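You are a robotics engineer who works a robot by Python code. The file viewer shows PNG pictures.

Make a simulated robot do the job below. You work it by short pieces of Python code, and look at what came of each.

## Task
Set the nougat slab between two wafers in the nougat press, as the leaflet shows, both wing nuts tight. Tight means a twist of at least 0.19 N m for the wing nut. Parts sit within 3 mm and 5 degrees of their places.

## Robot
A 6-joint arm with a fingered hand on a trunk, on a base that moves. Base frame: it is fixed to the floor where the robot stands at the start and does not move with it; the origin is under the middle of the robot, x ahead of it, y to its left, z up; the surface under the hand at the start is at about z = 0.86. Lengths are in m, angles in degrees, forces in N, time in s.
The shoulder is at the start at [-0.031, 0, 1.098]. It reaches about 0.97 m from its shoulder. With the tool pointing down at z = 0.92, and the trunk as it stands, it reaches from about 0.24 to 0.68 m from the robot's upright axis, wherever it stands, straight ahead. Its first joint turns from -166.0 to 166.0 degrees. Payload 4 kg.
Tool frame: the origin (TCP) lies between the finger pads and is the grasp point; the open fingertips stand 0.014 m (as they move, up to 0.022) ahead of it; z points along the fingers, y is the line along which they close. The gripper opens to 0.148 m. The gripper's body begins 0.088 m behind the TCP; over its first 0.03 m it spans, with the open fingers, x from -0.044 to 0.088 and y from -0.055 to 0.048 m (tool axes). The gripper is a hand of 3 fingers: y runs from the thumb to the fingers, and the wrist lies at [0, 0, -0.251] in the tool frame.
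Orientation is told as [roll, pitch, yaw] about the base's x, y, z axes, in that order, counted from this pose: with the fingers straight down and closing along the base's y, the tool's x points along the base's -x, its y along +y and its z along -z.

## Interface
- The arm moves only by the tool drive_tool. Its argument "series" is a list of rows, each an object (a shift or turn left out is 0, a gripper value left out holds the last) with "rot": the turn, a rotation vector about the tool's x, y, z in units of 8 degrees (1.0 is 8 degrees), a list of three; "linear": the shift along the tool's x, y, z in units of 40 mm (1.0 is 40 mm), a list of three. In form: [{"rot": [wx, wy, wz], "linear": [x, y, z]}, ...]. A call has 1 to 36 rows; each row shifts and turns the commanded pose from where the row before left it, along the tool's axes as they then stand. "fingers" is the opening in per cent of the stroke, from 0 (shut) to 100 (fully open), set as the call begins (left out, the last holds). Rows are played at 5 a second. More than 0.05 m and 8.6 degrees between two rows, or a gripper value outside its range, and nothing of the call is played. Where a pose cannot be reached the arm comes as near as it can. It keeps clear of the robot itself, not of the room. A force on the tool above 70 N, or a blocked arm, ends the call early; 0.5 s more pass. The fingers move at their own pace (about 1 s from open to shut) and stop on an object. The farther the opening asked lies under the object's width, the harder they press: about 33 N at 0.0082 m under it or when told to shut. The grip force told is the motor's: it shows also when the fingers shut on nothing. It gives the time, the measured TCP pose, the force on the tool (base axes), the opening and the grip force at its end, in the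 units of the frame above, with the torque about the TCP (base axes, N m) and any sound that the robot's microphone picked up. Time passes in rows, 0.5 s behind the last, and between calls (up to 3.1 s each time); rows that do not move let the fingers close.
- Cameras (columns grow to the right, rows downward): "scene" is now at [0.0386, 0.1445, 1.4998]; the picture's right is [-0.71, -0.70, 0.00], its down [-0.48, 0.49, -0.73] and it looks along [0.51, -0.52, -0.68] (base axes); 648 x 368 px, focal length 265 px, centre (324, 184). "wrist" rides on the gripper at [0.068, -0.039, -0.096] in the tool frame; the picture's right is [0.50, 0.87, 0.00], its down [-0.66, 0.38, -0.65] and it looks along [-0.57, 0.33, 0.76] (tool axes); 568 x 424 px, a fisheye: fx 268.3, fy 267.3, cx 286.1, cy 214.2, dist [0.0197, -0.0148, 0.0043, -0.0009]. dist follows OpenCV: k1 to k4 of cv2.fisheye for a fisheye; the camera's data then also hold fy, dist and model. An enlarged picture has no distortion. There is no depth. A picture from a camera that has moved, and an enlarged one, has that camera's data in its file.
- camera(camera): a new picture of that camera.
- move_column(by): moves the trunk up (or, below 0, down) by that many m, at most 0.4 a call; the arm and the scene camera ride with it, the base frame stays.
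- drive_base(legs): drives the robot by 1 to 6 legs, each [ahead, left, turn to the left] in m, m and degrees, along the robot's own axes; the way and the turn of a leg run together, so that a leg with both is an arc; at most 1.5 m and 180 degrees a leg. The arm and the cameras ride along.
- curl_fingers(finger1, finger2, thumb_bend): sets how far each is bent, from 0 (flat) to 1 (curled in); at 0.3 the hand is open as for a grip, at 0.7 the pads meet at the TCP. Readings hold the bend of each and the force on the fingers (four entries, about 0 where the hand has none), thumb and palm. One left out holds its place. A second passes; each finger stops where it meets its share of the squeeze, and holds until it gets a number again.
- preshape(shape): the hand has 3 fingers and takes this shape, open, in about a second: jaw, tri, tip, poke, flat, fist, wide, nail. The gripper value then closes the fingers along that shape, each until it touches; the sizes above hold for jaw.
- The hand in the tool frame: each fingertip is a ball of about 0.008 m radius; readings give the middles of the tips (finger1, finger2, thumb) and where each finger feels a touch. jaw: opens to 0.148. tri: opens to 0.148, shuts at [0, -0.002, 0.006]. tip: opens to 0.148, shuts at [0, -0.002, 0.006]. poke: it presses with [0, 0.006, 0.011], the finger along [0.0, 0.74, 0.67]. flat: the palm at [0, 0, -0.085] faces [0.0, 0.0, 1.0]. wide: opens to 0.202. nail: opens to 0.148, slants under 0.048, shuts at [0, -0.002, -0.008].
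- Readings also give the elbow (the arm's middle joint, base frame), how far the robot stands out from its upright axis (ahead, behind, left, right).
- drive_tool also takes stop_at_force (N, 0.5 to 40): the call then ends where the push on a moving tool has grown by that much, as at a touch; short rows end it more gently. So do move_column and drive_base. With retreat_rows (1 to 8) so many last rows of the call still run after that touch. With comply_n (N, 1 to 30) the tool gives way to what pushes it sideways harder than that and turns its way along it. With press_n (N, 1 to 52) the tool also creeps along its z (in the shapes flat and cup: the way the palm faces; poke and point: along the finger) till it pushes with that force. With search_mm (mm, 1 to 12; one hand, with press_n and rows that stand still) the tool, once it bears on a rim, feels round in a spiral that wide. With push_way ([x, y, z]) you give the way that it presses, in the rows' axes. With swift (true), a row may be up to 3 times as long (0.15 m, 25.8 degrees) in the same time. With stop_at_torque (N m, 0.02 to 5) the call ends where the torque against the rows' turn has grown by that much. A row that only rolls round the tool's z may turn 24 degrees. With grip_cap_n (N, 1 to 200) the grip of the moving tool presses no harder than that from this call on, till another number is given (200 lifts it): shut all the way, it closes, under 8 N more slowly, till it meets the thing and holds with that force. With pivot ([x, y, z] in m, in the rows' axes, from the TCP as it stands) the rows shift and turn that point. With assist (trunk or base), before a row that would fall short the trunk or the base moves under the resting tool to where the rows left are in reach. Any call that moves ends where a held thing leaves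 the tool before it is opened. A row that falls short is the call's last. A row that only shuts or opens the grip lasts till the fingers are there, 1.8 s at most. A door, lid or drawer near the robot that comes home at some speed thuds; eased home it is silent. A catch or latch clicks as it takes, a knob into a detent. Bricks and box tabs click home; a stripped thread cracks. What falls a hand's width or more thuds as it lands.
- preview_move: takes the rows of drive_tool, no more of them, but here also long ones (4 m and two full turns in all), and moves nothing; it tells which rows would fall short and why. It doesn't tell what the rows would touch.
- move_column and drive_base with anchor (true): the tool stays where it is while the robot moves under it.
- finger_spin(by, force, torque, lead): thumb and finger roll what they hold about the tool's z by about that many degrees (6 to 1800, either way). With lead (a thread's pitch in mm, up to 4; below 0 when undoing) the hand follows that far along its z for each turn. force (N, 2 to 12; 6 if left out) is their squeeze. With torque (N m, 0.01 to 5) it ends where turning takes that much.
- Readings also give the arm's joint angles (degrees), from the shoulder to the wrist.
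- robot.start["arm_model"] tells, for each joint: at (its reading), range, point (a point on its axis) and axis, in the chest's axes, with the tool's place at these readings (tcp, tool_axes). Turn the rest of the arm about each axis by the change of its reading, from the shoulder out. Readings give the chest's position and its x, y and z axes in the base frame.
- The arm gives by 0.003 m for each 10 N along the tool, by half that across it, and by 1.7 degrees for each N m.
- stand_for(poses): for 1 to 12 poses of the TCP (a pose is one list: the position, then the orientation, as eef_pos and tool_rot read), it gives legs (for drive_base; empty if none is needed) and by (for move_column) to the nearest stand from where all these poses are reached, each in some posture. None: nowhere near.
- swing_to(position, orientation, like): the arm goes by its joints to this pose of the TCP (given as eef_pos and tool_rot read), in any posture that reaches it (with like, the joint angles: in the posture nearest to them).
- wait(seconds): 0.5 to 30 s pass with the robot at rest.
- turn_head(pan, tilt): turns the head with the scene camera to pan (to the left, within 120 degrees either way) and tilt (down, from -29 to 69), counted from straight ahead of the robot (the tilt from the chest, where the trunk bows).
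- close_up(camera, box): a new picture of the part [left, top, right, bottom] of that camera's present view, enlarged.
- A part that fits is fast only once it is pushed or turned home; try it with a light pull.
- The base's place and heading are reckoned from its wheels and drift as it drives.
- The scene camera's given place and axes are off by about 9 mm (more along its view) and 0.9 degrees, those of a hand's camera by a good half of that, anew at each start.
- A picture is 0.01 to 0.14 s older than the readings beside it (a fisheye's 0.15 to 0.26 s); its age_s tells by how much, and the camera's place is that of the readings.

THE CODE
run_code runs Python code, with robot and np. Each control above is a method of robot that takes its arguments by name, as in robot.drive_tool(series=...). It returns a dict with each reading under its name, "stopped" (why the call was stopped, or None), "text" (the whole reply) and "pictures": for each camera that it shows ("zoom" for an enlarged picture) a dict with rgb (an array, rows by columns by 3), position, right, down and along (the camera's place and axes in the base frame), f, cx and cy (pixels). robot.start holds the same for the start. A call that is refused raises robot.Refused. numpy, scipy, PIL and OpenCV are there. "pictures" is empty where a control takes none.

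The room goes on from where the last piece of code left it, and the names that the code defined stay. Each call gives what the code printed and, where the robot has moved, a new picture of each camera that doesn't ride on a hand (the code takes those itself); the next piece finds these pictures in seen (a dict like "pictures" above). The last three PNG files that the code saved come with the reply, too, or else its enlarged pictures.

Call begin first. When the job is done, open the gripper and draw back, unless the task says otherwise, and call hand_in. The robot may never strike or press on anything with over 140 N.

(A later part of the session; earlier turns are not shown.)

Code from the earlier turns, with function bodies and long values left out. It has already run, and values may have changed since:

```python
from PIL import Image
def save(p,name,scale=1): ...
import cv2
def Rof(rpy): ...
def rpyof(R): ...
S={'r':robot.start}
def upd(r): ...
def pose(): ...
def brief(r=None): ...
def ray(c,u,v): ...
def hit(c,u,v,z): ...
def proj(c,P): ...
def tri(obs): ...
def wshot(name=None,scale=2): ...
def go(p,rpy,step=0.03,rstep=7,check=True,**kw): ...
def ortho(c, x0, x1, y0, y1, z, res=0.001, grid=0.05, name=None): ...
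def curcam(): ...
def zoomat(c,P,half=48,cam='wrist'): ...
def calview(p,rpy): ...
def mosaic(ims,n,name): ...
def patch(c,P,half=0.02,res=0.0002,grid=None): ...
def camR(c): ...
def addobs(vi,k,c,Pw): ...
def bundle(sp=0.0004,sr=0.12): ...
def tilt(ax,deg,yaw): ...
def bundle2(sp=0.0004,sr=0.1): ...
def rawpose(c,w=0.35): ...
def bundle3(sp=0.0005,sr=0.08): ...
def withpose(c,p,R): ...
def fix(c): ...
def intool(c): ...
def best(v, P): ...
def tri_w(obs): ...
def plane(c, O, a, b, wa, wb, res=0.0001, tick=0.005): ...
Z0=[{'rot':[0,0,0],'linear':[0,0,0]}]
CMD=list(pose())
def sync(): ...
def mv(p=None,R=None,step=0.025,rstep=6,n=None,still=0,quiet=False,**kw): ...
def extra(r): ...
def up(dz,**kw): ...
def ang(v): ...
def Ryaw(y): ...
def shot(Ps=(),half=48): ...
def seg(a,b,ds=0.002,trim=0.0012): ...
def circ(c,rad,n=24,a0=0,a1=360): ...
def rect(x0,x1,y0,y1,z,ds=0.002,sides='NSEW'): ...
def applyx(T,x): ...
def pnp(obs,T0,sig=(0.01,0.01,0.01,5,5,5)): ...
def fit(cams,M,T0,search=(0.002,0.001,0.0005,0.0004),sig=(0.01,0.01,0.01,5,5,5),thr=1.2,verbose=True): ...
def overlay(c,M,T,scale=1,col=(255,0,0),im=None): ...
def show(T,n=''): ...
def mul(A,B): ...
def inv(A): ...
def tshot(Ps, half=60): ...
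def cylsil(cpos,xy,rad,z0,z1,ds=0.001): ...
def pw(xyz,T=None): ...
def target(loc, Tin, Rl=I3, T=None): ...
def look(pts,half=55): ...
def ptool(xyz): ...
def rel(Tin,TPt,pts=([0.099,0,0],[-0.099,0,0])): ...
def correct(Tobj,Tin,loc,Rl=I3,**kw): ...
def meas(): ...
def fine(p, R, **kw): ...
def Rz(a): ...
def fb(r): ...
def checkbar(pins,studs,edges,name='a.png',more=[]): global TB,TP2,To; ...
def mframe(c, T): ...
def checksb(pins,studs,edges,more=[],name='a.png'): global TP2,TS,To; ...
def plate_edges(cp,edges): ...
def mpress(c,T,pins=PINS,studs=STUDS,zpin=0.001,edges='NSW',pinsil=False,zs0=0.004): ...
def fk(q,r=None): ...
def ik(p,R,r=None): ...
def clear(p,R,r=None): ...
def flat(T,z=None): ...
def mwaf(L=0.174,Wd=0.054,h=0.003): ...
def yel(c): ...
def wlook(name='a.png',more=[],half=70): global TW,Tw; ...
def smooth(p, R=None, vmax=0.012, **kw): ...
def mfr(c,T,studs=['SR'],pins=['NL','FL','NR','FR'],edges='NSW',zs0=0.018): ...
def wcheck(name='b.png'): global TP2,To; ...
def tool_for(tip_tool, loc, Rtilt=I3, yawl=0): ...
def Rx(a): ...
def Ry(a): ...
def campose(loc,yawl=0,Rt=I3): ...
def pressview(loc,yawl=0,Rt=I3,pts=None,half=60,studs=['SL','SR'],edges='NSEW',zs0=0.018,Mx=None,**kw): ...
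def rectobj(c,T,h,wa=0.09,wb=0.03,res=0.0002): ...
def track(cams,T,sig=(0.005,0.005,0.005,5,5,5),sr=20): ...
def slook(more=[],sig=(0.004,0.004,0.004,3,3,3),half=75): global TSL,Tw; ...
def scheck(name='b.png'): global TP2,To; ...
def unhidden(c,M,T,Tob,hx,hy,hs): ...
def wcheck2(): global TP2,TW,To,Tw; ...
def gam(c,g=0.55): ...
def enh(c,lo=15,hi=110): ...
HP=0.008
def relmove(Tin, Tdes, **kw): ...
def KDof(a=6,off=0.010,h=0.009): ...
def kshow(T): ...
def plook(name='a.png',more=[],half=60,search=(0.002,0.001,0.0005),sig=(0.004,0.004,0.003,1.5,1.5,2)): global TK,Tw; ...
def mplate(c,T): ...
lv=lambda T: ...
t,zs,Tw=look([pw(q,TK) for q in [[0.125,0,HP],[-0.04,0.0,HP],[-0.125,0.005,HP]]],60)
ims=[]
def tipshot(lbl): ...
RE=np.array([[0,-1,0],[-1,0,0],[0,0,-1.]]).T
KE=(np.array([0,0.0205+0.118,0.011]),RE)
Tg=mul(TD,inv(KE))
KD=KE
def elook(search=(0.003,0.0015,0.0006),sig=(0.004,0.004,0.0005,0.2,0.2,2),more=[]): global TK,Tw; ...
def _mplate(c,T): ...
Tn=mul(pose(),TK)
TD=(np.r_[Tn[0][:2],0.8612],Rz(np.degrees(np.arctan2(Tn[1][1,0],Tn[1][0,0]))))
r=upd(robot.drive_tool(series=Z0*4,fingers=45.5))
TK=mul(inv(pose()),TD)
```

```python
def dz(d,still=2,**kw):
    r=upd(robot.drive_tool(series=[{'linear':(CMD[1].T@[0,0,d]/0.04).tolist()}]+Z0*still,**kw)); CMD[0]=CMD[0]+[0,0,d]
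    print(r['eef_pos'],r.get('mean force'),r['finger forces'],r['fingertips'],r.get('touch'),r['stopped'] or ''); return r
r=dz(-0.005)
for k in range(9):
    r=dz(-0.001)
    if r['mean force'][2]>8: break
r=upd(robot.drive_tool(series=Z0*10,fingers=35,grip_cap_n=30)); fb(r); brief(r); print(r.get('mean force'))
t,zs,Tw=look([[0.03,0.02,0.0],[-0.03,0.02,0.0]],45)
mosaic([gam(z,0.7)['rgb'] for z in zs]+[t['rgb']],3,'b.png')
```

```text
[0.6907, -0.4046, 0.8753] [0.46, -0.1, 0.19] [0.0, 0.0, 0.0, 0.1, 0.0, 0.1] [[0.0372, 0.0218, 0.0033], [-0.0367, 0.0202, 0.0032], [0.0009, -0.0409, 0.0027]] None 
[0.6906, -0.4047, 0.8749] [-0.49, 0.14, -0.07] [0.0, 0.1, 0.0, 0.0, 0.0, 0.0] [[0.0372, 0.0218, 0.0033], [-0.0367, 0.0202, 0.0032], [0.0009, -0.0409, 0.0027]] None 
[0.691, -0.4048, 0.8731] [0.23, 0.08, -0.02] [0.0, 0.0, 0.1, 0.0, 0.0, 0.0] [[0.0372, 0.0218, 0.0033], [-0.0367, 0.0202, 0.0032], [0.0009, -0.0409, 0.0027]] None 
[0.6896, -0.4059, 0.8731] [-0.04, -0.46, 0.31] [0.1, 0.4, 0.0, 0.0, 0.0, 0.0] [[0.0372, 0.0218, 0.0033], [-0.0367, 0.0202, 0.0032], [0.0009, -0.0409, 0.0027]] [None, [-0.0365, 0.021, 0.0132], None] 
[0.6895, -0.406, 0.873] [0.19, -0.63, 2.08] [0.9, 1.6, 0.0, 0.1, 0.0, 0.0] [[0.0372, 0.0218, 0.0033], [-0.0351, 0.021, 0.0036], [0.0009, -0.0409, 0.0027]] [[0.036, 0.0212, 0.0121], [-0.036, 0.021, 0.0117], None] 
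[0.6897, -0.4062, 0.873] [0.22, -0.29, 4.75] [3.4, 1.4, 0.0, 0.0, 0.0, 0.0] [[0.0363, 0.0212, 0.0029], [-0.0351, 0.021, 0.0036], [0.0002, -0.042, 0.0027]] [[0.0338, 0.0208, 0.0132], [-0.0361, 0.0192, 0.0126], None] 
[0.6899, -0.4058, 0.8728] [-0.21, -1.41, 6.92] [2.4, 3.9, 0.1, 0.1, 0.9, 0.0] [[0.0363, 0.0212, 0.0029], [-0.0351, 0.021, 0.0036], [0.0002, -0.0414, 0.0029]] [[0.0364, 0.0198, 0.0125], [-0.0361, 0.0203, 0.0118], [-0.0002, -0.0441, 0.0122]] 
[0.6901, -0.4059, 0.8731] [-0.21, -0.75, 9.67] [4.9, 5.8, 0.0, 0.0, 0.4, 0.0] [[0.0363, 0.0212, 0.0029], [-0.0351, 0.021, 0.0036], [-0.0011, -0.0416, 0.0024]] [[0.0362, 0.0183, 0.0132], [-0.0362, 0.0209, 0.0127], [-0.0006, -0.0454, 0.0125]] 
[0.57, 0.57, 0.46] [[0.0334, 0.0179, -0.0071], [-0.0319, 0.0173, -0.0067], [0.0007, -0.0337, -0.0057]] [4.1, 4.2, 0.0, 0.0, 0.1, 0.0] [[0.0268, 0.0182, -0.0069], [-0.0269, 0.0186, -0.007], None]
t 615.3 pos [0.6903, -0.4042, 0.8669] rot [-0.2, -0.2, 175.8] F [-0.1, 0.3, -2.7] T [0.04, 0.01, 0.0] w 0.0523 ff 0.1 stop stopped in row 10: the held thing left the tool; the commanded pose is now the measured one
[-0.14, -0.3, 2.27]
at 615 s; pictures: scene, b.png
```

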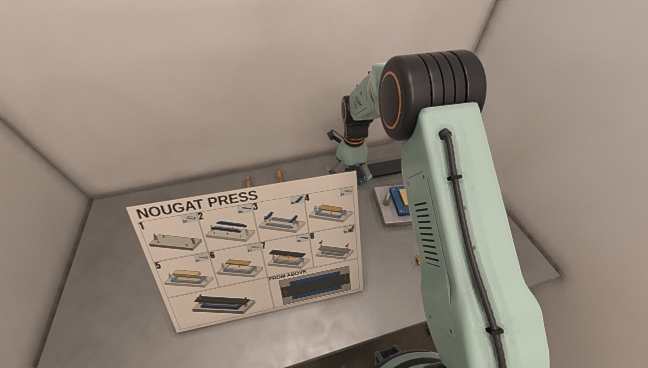

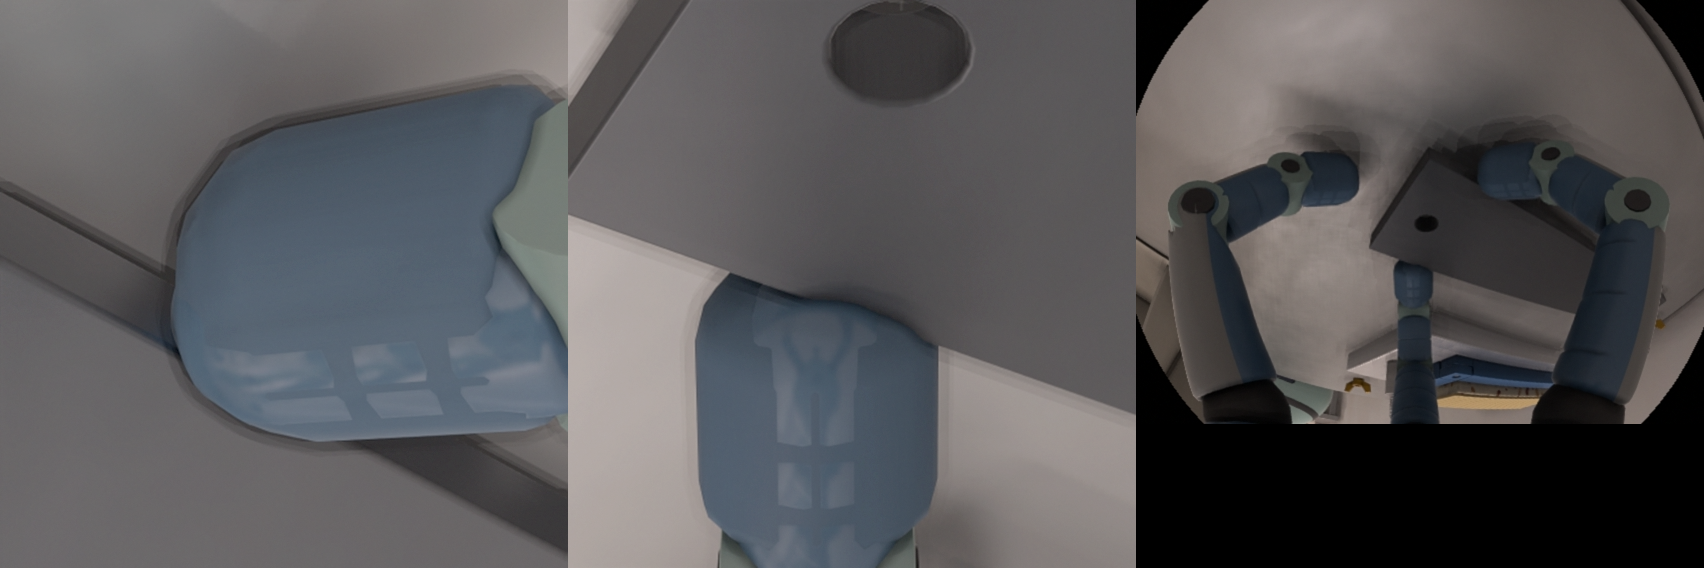

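```python
sync()
r=upd(robot.wait(seconds=3)); fb(r); brief(r); print(r.get('mean force'))
TK=(np.array([0,0.138,0.002]),RE@Ry(-1.2))
t,zs=elook(search=(0.004,0.002,0.001,0.0006),sig=(0.004,0.004,0.004,1,1,2))
print('underside at the chord, tool z:',pw([0.118,0,0],TK),' in world',pw(pw([0.147,0,0],TK),pose()))
```

```text
[0.57, 0.57, 0.46] [[0.0315, 0.018, -0.0044], [-0.032, 0.017, -0.0054], [0.0007, -0.0337, -0.0057]] [17.4, 17.2, 0.0, 0.0, 0.0, 0.0] [[0.0276, 0.018, -0.0022], [-0.0272, 0.0181, -0.0033], None]
t 618.5 pos [0.6904, -0.4045, 0.8669] rot [-0.2, -0.2, 175.9] F [0.1, -1.0, -1.8] T [-0.01, 0.0, 0.02] w 0.0532 ff 0.0 stop None
[-0.04, -0.53, -2.25]
fit n 439 of 249 median res 0.26 inl 0.88 dx mm [ 3.83 -1.75 -4.34] deg [-1.47  2.23 -0.5 ]
plate vs wanted (plate axes): mm [ 2.25 -3.83 13.34] deg [-2.23  0.27  0.52]
underside at the chord, tool z: [ 0.00277585  0.0182538  -0.0017687 ]  in world [ 0.69368291 -0.39396882  0.86855741]
at 618 s; pictures: scene, a.png, b.png
```

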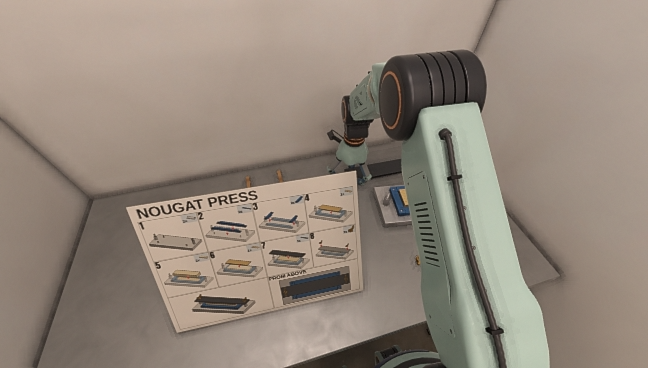

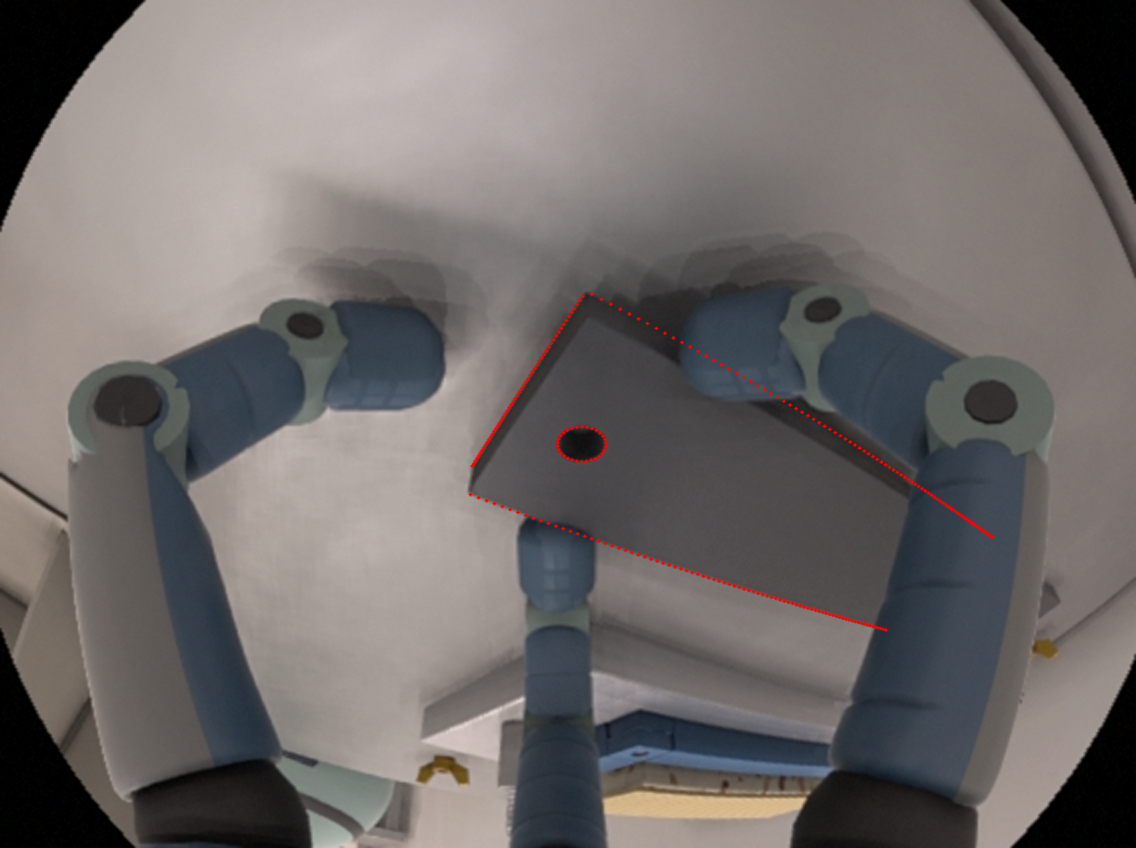

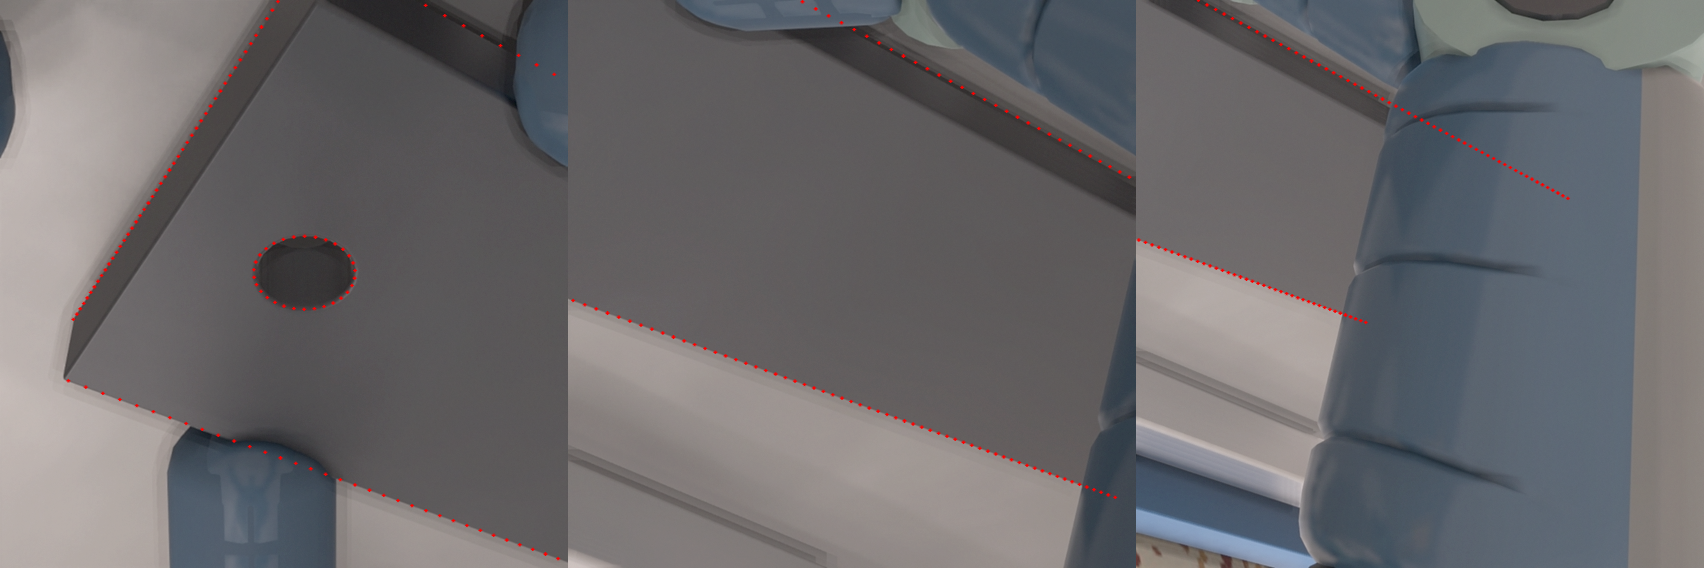

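```python
r=upd(robot.drive_tool(series=[{'linear':[0,0,-0.001/0.04]}]*5+Z0*3,fingers=48)); fb(r); brief(r); sync()
up(0.025,step=0.008,still=3)
TK=mul(inv(pose()),(TD[0]+TD[1]@[0.002,0,0],TD[1])); t,zs=elook(search=(0.004,0.002,0.001,0.0006))
Tn=mul(pose(),TK); TD=(np.r_[Tn[0][:2],0.8612],Rz(np.degrees(np.arctan2(Tn[1][1,0],Tn[1][0,0])))); show(TD)
def KDof(a=9,off=0.012,h=0.0100,yb=0.021,zb=0.003):
    a=np.radians(a); R=np.array([[0,np.cos(a),-np.sin(a)],[1,0,0],[0,-np.sin(a),-np.cos(a)]]).T
    return (np.array([0,yb,zb])-R@[-off,0,h],R)
KD=KDof(); Tg=mul(TD,inv(KD)); print(Tg[0],rpyof(Tg[1]))
up(0.06); mv([0.675,-0.48,0.97],[0,0,-94])
mv([Tg[0][0],Tg[0][1],0.96],Tg[1]); mv(Tg[0]+[0,0,0.025],Tg[1],step=0.015,still=3)
TK=mul(inv(pose()),TD); t,zs=plook(search=(0.004,0.002,0.001,0.0006),sig=(0.004,0.004,0.0005,0.2,0.2,2))
```

```text
[0.53, 0.53, 0.5] [[0.0345, 0.0219, 0.0055], [-0.033, 0.023, 0.0051], [0.0001, -0.0441, 0.0055]] [3.7, 4.3, 0.0, 0.1, 0.1, 0.0] [[0.0304, 0.0223, 0.0082], [-0.0306, 0.0206, 0.0087], None]
t 620.6 pos [0.6901, -0.4029, 0.8741] rot [-0.1, -0.1, 175.8] F [-0.7, 2.0, 4.1] T [-0.06, 0.02, -0.02] w 0.0707 ff 0.0 stop None
t 622.1 pos [0.6901, -0.4033, 0.8968] rot [-0.2, -0.1, 175.9] F [0.9, -0.3, 0.0] T [0.01, -0.01, -0.05] w 0.0708 ff 0.1 stop None
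   err [ 0.  -0.4 -2.3] [ 0.1  -0.01  0.1 ] {'mean force': [0.18, 0.15, -0.15]}
fit n 411 of 249 median res 0.28 inl 0.9 dx mm [-1.92  4.72  3.05] deg [-0.2   0.43 -0.05]
plate vs wanted (plate axes): mm [ -4.39   3.27 -27.17] deg [-0.53  0.4  -0.09]
 [ 676.56 -545.45  861.2 ] [ 0.    0.   85.81]
[ 0.67420504 -0.57763663  0.87744819] [-9.00000000e+00 -1.27222187e-14 -4.18989665e+00]
t 623.2 pos [0.6907, -0.4044, 0.9571] rot [-0.2, -0.1, 175.9] F [0.0, -0.3, -0.2] T [0.02, -0.01, 0.0] w 0.0708 ff 0.0 stop None
   err [ 0.6 -1.5 -2. ] [ 0.1  -0.01  0.1 ] {}
t 626.8 pos [0.6761, -0.4802, 0.9678] rot [0.0, 0.0, -93.7] F [0.7, -0.8, 0.4] T [-0.02, -0.02, -0.04] w 0.0708 ff 0.0 stop None
   err [ 1.1 -0.2 -2.2] [0.  0.  0.3] {}
t 630.3 pos [0.6736, -0.5793, 0.9585] rot [-8.8, 0.0, -4.0] F [0.7, 0.3, 1.0] T [-0.01, -0.01, 0.02] w 0.0708 ff 0.1 stop None
   err [-0.6 -1.7 -1.5] [ 0.2  -0.01  0.19] {}
t 631.8 pos [0.6722, -0.5787, 0.901] rot [-8.9, 0.0, -4.1] F [-0.3, 0.6, 0.6] T [-0.01, 0.0, 0.01] w 0.0708 ff 0.1 stop None
   err [-2.  -1.1 -1.4] [ 0.1  -0.01  0.09] {'mean force': [0.01, 0.19, -0.36]}
fit n 479 of 269 median res 0.3 inl 0.94 dx mm [-1.12  2.11 -2.6 ] deg [-0.13  0.    0.22]
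plate vs wanted (plate axes): mm [  3.62  -3.1  -21.37] deg [-0.03 -0.03 -0.31]
at 632 s; pictures: scene, a.png, b.png
```

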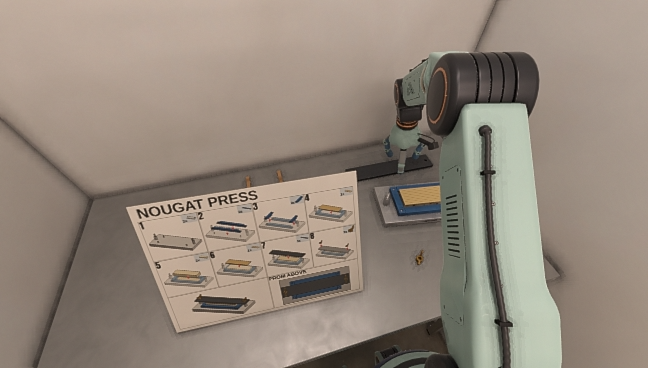

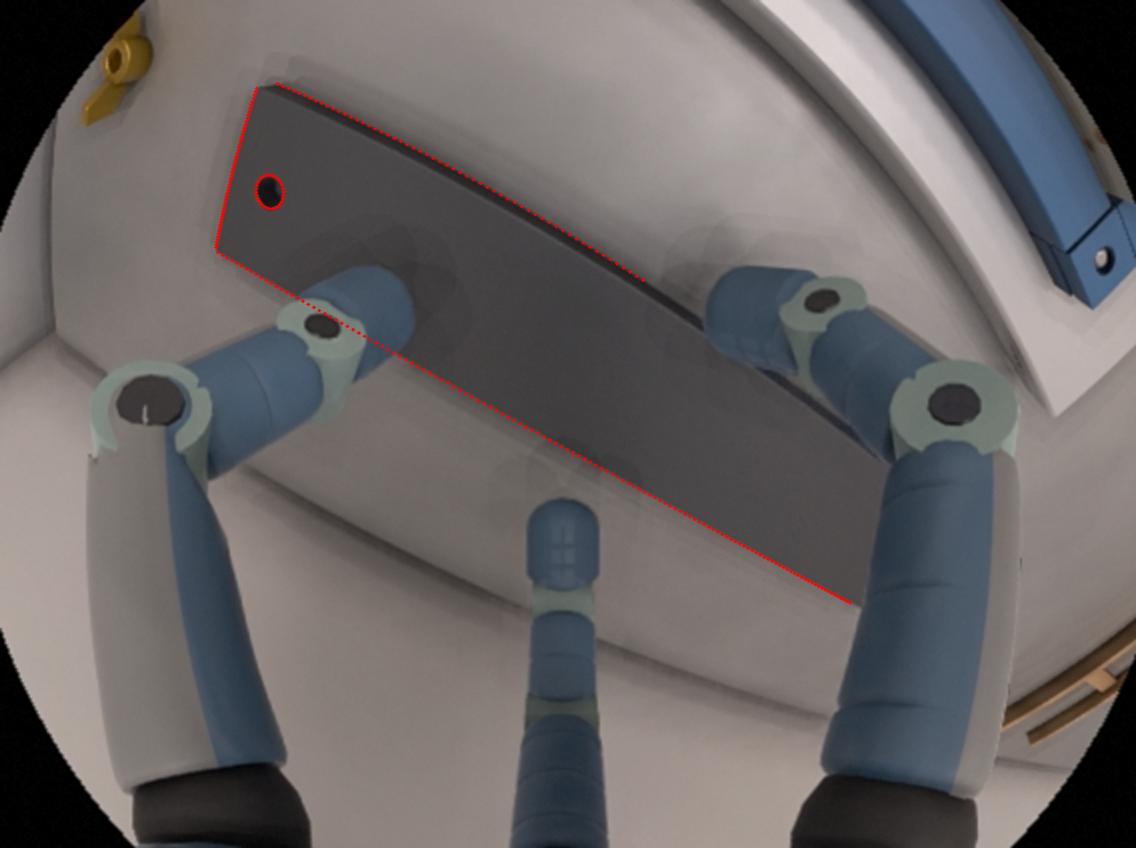

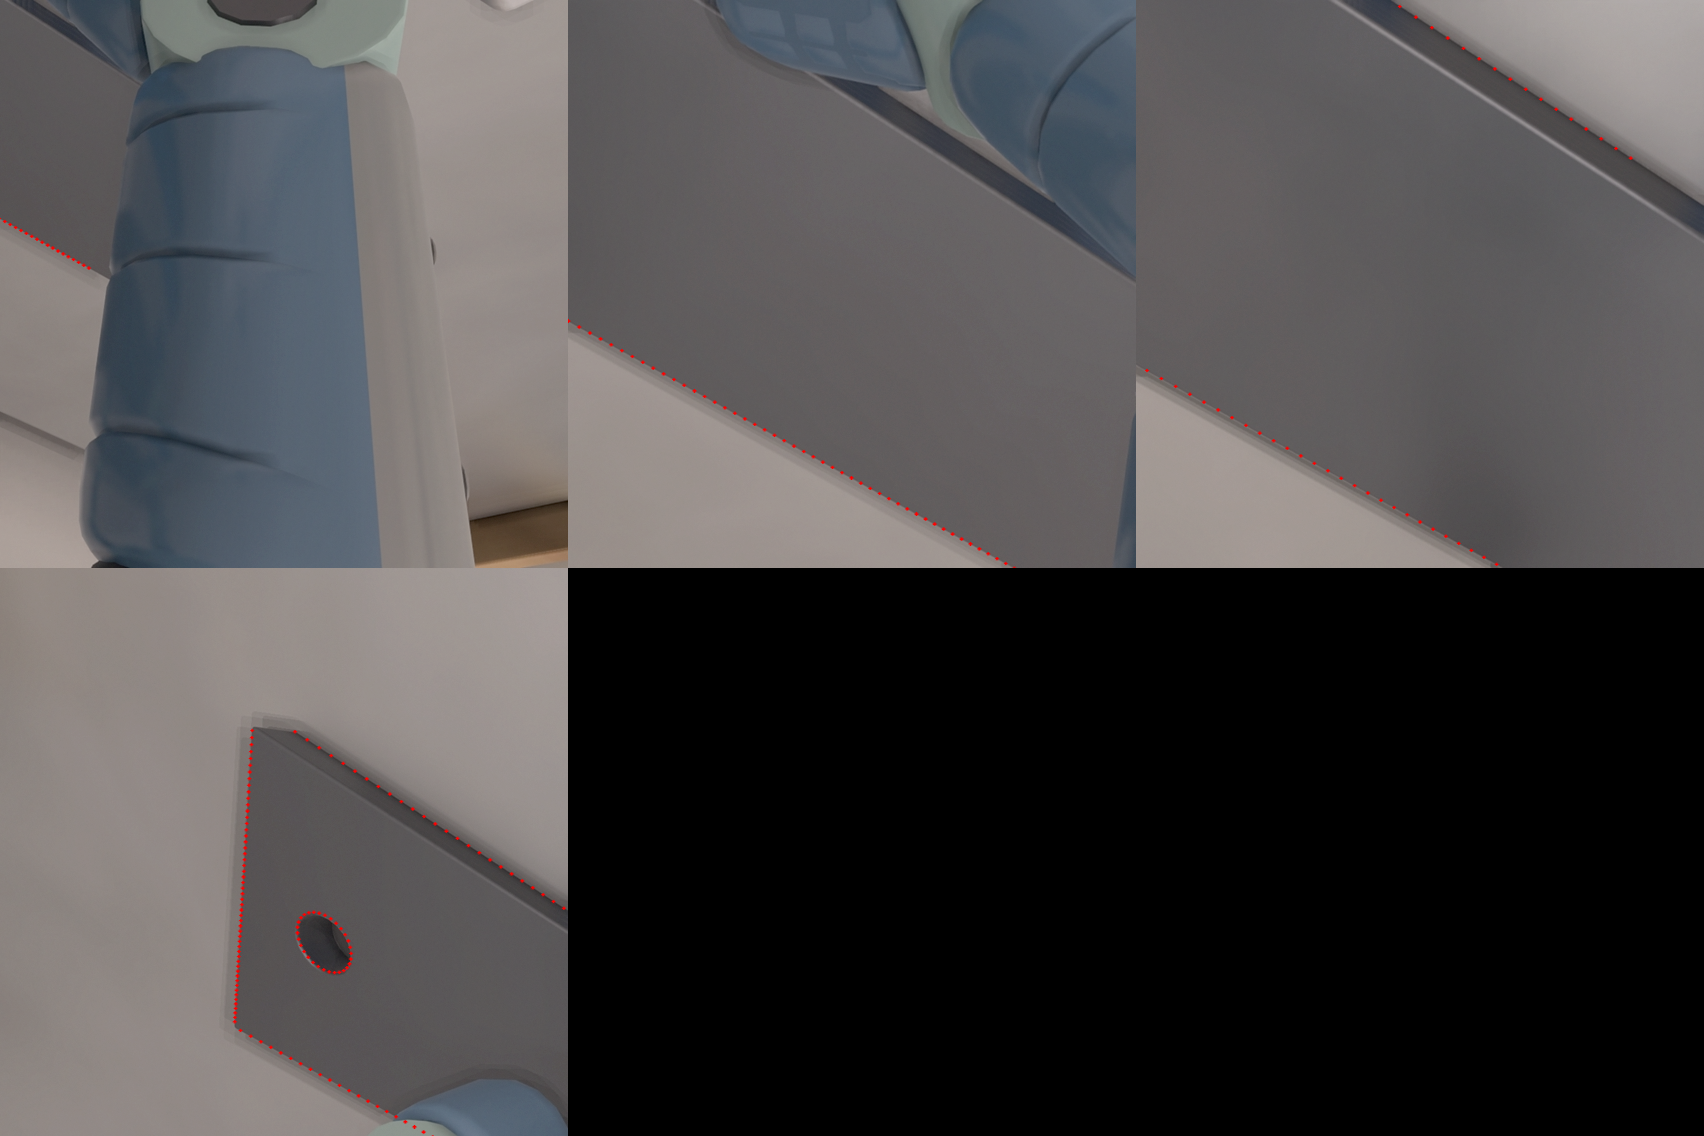

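```python
PD=dict(X=0.1468,Y=0.0268,H=0.008,rh=0.0049)
def _mplate(c,T,top=True):
    cp=T[1].T@(c['position']-T[0]); X,Y,H=PD['X'],PD['Y'],PD['H']; zz=lambda v: 0.0002 if v else H-0.0002
    out=[circ([0.132,0,H],PD['rh'],30),circ([-0.132,0,H],PD['rh'],30)]
    for s in (1,-1):
        z=zz(s*cp[1]>Y); out.append(seg([-X,s*Y,z],[X,s*Y,z]))
        z=zz(s*cp[0]>X); out.append(seg([s*X,-Y,z],[s*X,Y,z],0.001))
    return np.vstack(out)
Tk=mul(inv(pose()),TD)
# rectify the right end at several heights of the top face
P0=hit(dict(zs[3]),0,0,0) if False else None
ex,ey,ez=TK[1].T
zk=(Tk[0]-TK[0])@ez; print('kinematic - fitted height',zk)
O=pw([-0.132,0,HP],TK); cam=zs[3]['position']; s=1+zk/((O-cam)@ez); O2=cam+(O-cam)*s; print(s)
a=plane(enh(zs[3],10,140),O2,ex,ey,0.022,0.036,res=0.00007)
O3=O2+ex*0.09
b=plane(enh(zs[2],10,140),O3,ex,ey,0.012,0.036,res=0.00007)
mosaic([a,b],2,'a.png'); print(TK[1].T@(cam-O2))
```

```text
kinematic - fitted height -0.0022395765606005374
1.01805576331406
[0.07748404 0.06812237 0.12627624]
at 632 s; pictures: a.png
```

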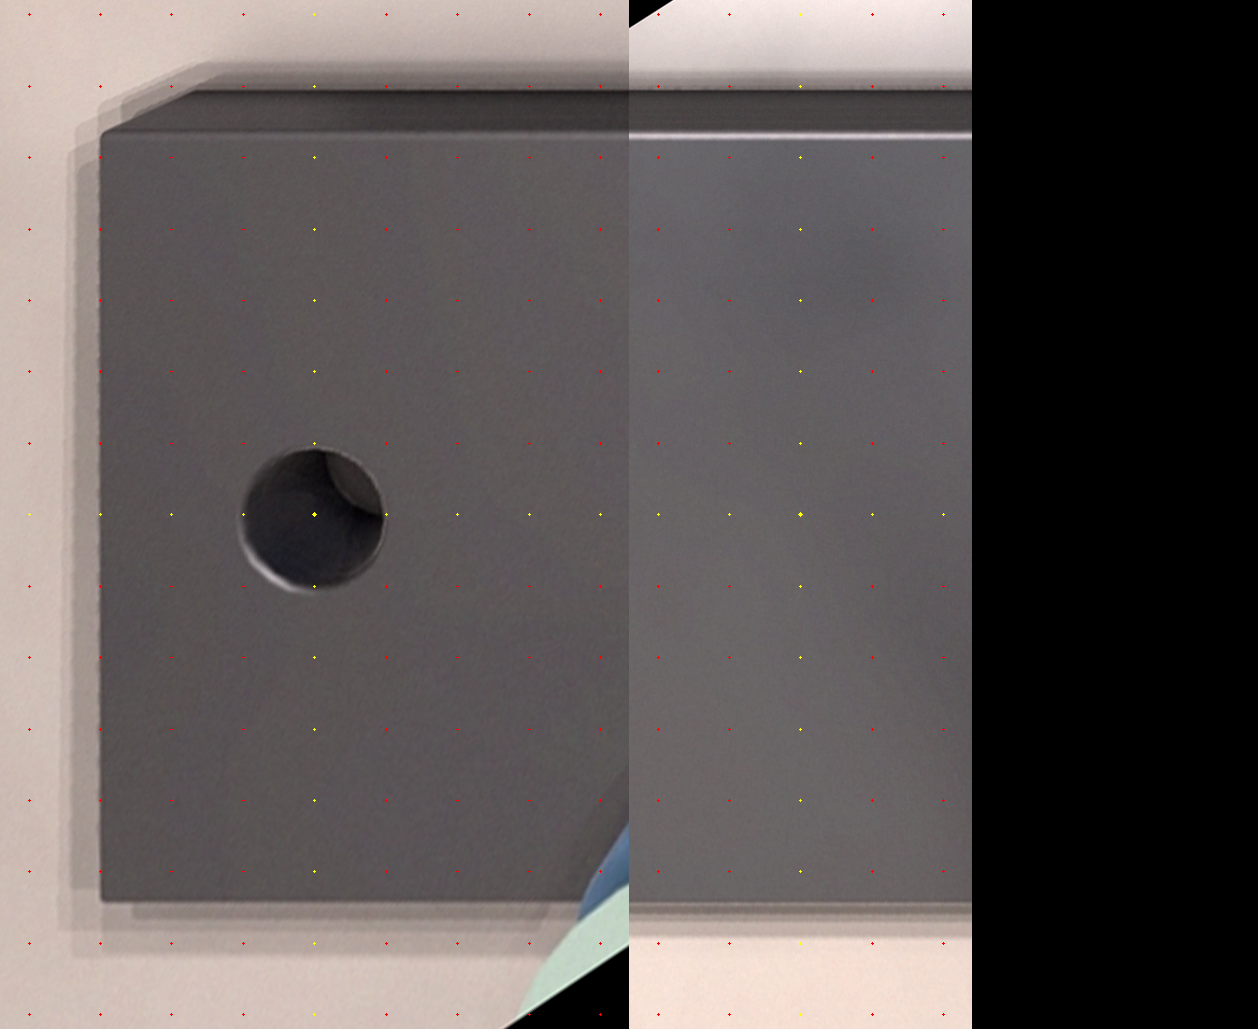

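```python
HP=0.010; PD.update(X=0.1469,Y=0.0269,H=0.0098,rh=0.005)
KD=KDof(a=10,off=0.011)
TK=(TK[0]-0.002*TK[1][:,2],TK[1]); t,zs=plook(sig=(0.004,0.004,0.001,0.2,0.2,2))
Tn=mul(pose(),TK); show(Tn); TD=(np.r_[Tn[0][:2],0.8612],Rz(np.degrees(np.arctan2(Tn[1][1,0],Tn[1][0,0])))); show(TD)
r=upd(robot.drive_tool(series=Z0*3,fingers=52))
Td=mul(TD,inv(KD)); fine(Td[0]+[0,0,0.008],Td[1],step=0.005,still=3)
TK=mul(inv(pose()),TD); t,zs=plook(sig=(0.004,0.004,0.001,0.2,0.2,2))
r=upd(robot.drive_tool(series=Z0*4,fingers=45.5)); fb(r)
```

```text
fit n 485 of 269 median res 0.27 inl 0.94 dx mm [-1.09 -0.88  1.53] deg [-0.03  0.06 -0.05]
plate vs wanted (plate axes): mm [  2.9   -4.19 -24.99] deg [ 0.04  0.94 -0.27]
 [ 678.87 -544.23  860.07] [ 4.000e-02 -1.600e-01  8.563e+01]
 [ 678.87 -544.23  861.2 ] [ 0.    0.   85.63]
t 634.3 pos [0.6778, -0.5735, 0.8857] rot [-9.8, 0.2, -4.2] F [-0.4, 0.0, 0.3] T [0.01, 0.02, 0.0] w 0.0762 ff 0.1 stop None
   err [-0.1  0.7 -1.5] [0.29 0.19 0.22] {'mean force': [-0.05, -0.45, -0.01]}
fit n 471 of 269 median res 0.42 inl 0.93 dx mm [-0.86  0.27  1.26] deg [-0.18  0.    0.11]
plate vs wanted (plate axes): mm [-1.93  0.14 -9.29] deg [-0.22  0.02 -0.28]
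[0.52, 0.52, 0.49] [[0.0367, 0.0218, 0.0032], [-0.0365, 0.0209, 0.0034], [-0.0007, -0.0405, 0.0028]] [0.0, 0.0, 0.0, 0.0, 0.0, 0.0] None
at 636 s; pictures: scene, a.png, b.png
```

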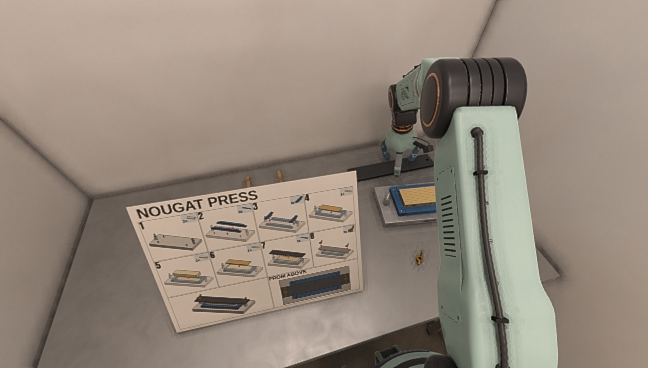

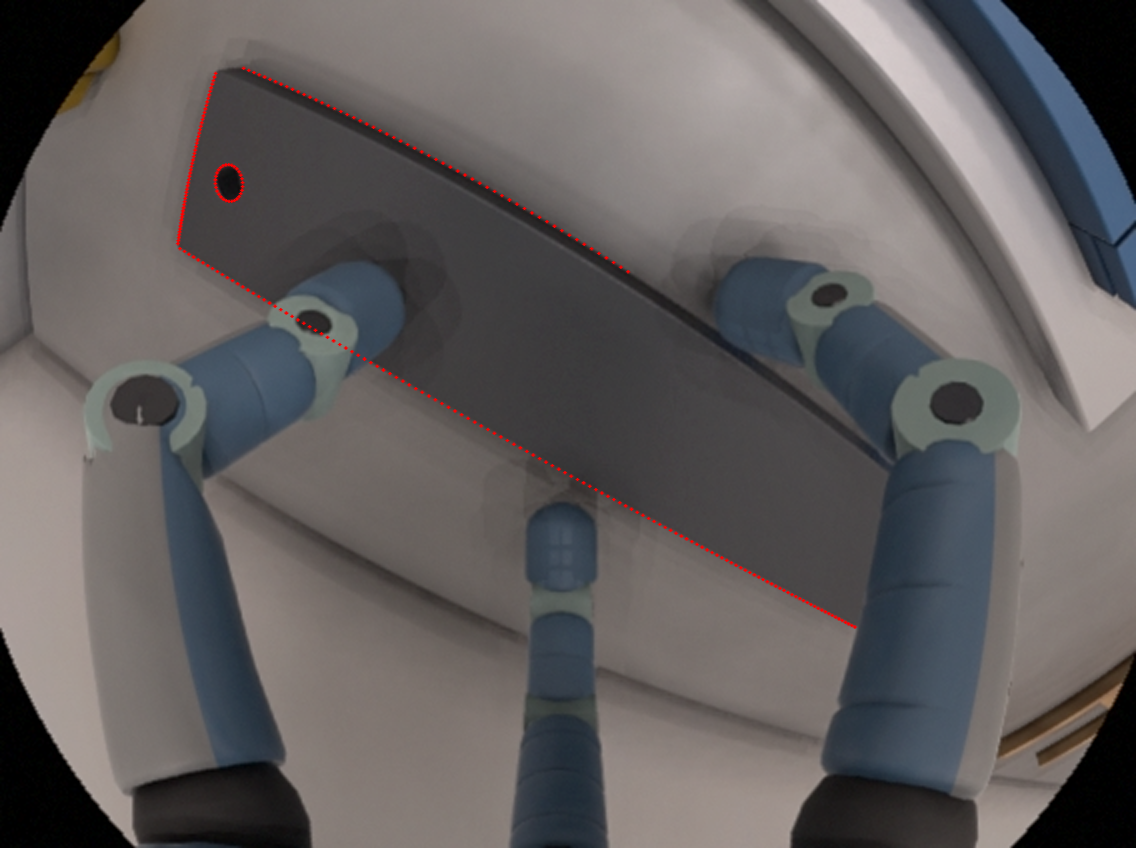

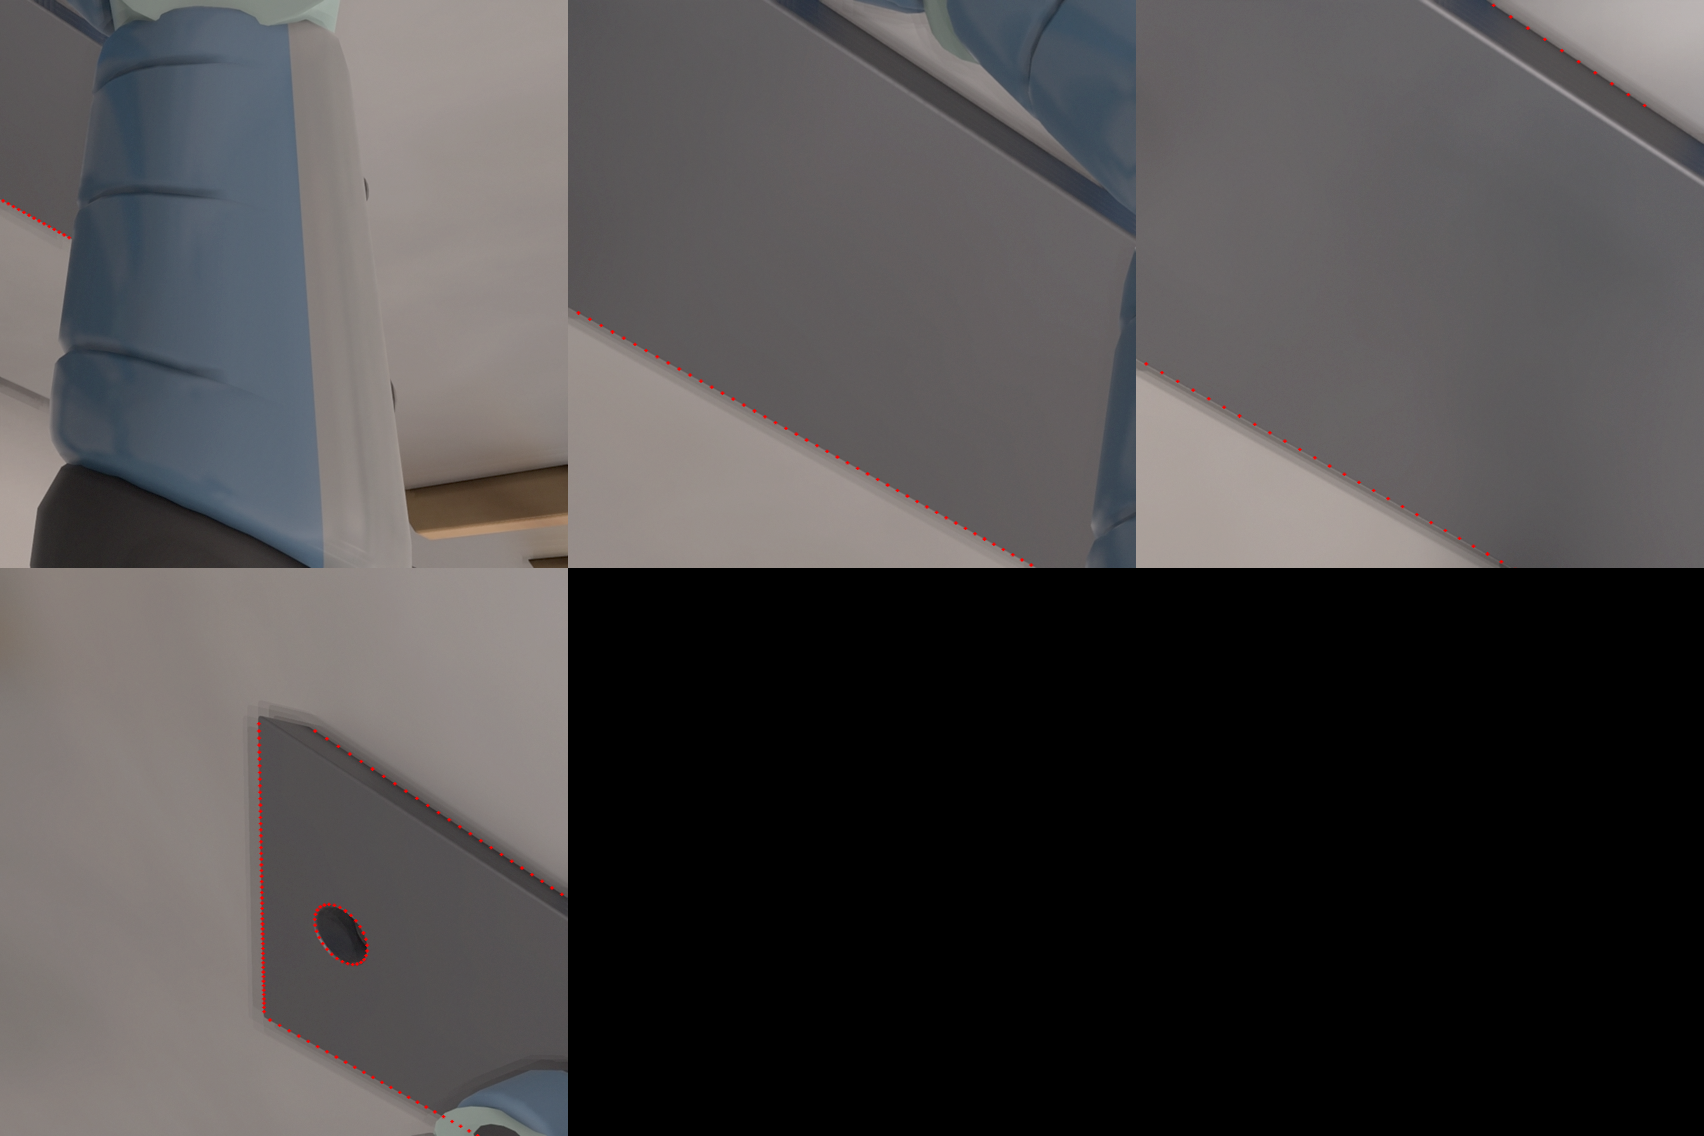

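```python
r=dz(-0.006)
for k in range(10):
    r=dz(-0.001)
    if r['mean force'][2]>8.5: break
r=upd(robot.drive_tool(series=Z0*10,fingers=35,grip_cap_n=30)); fb(r); brief(r); print(r.get('mean force'))
r=upd(robot.wait(seconds=2)); fb(r); brief(r); print(r.get('mean force'))
t,zs,Tw=look([[0.03,0.02,0.0],[-0.03,0.02,0.0],[0,-0.03,0]],45)
mosaic([gam(z,0.7)['rgb'] for z in zs],3,'b.png'); Image.fromarray(cv2.resize(gam(t,0.8)['rgb'],None,fx=2,fy=2)).save('a.png')
```

```text
[0.6777, -0.574, 0.8816] [-0.31, 0.27, -0.35] [0.0, 0.0, 0.0, 0.1, 0.0, 0.1] [[0.0364, 0.0206, 0.0029], [-0.0359, 0.0211, 0.0032], [-0.0007, -0.0405, 0.0028]] None 
[0.6784, -0.5741, 0.8791] [0.18, 0.46, 0.23] [0.0, 0.0, 0.0, 0.0, 0.0, 0.0] [[0.0364, 0.0206, 0.0029], [-0.0359, 0.0211, 0.0032], [-0.0007, -0.0405, 0.0028]] None 
[0.6779, -0.5746, 0.8773] [0.06, 0.21, -0.66] [0.1, 0.1, 0.0, 0.0, 0.0, 0.0] [[0.0364, 0.0206, 0.0029], [-0.0359, 0.0211, 0.0032], [-0.0007, -0.0405, 0.0028]] None 
[0.6805, -0.5747, 0.8763] [-0.21, -0.23, -0.17] [0.1, 0.0, 0.0, 0.1, 0.0, 0.0] [[0.0364, 0.0206, 0.0029], [-0.0359, 0.0211, 0.0032], [-0.0007, -0.0405, 0.0028]] None 
[0.6806, -0.5746, 0.8758] [0.31, 0.35, 1.05] [0.0, 1.8, 0.0, 0.1, 0.1, 0.1] [[0.0364, 0.0206, 0.0029], [-0.0359, 0.0211, 0.0032], [-0.0007, -0.0405, 0.0028]] [None, [-0.0335, 0.0249, 0.0121], None] 
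[0.6782, -0.5749, 0.8766] [0.62, 0.67, 3.07] [0.0, 2.9, 0.0, 0.0, 0.0, 0.0] [[0.0364, 0.0206, 0.0029], [-0.0359, 0.0211, 0.0032], [-0.0007, -0.0405, 0.0028]] [None, [-0.0339, 0.0242, 0.0125], None] 
[0.6784, -0.5744, 0.8764] [0.62, 0.4, 6.31] [3.2, 3.8, 0.1, 0.0, 0.0, 0.0] [[0.0366, 0.0194, 0.0033], [-0.0364, 0.0199, 0.003], [-0.0007, -0.0405, 0.0028]] [[0.0349, 0.0247, 0.012], [-0.0326, 0.0235, 0.0124], None] 
[0.6789, -0.5745, 0.8767] [-0.88, -0.11, 8.67] [5.2, 3.4, 0.1, 0.1, 0.0, 0.1] [[0.0373, 0.0207, 0.0032], [-0.0352, 0.021, 0.0021], [-0.0007, -0.0405, 0.0028]] [[0.0336, 0.0248, 0.0116], [-0.0323, 0.0254, 0.0115], None] 
[0.57, 0.57, 0.47] [[0.0318, 0.0167, -0.0045], [-0.0315, 0.0168, -0.0054], [0.0, -0.0336, -0.0058]] [10.9, 10.8, 0.1, 0.1, 0.0, 0.0] [[0.0269, 0.0187, 0.003], [-0.0276, 0.0183, 0.0029], None]
t 646.3 pos [0.6804, -0.5731, 0.8743] rot [-9.8, 0.1, -4.3] F [0.0, 2.9, 3.2] T [0.06, -0.07, -0.03] w 0.0532 ff 0.1 stop None
[-0.18, 0.58, 1.47]
[0.57, 0.57, 0.47] [[0.0318, 0.0167, -0.0045], [-0.0315, 0.0168, -0.0054], [0.0, -0.0336, -0.0058]] [17.4, 18.0, 0.1, 0.1, 0.0, 0.0] [[0.0269, 0.0198, 0.0036], [-0.0283, 0.0194, 0.0037], None]
t 648.3 pos [0.6804, -0.5734, 0.874] rot [-9.8, 0.0, -4.0] F [0.9, 1.7, 2.6] T [0.06, -0.06, 0.01] w 0.0529 ff 0.0 stop None
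[0.2, 2.07, 2.52]
at 648 s; pictures: scene, b.png, a.png
```

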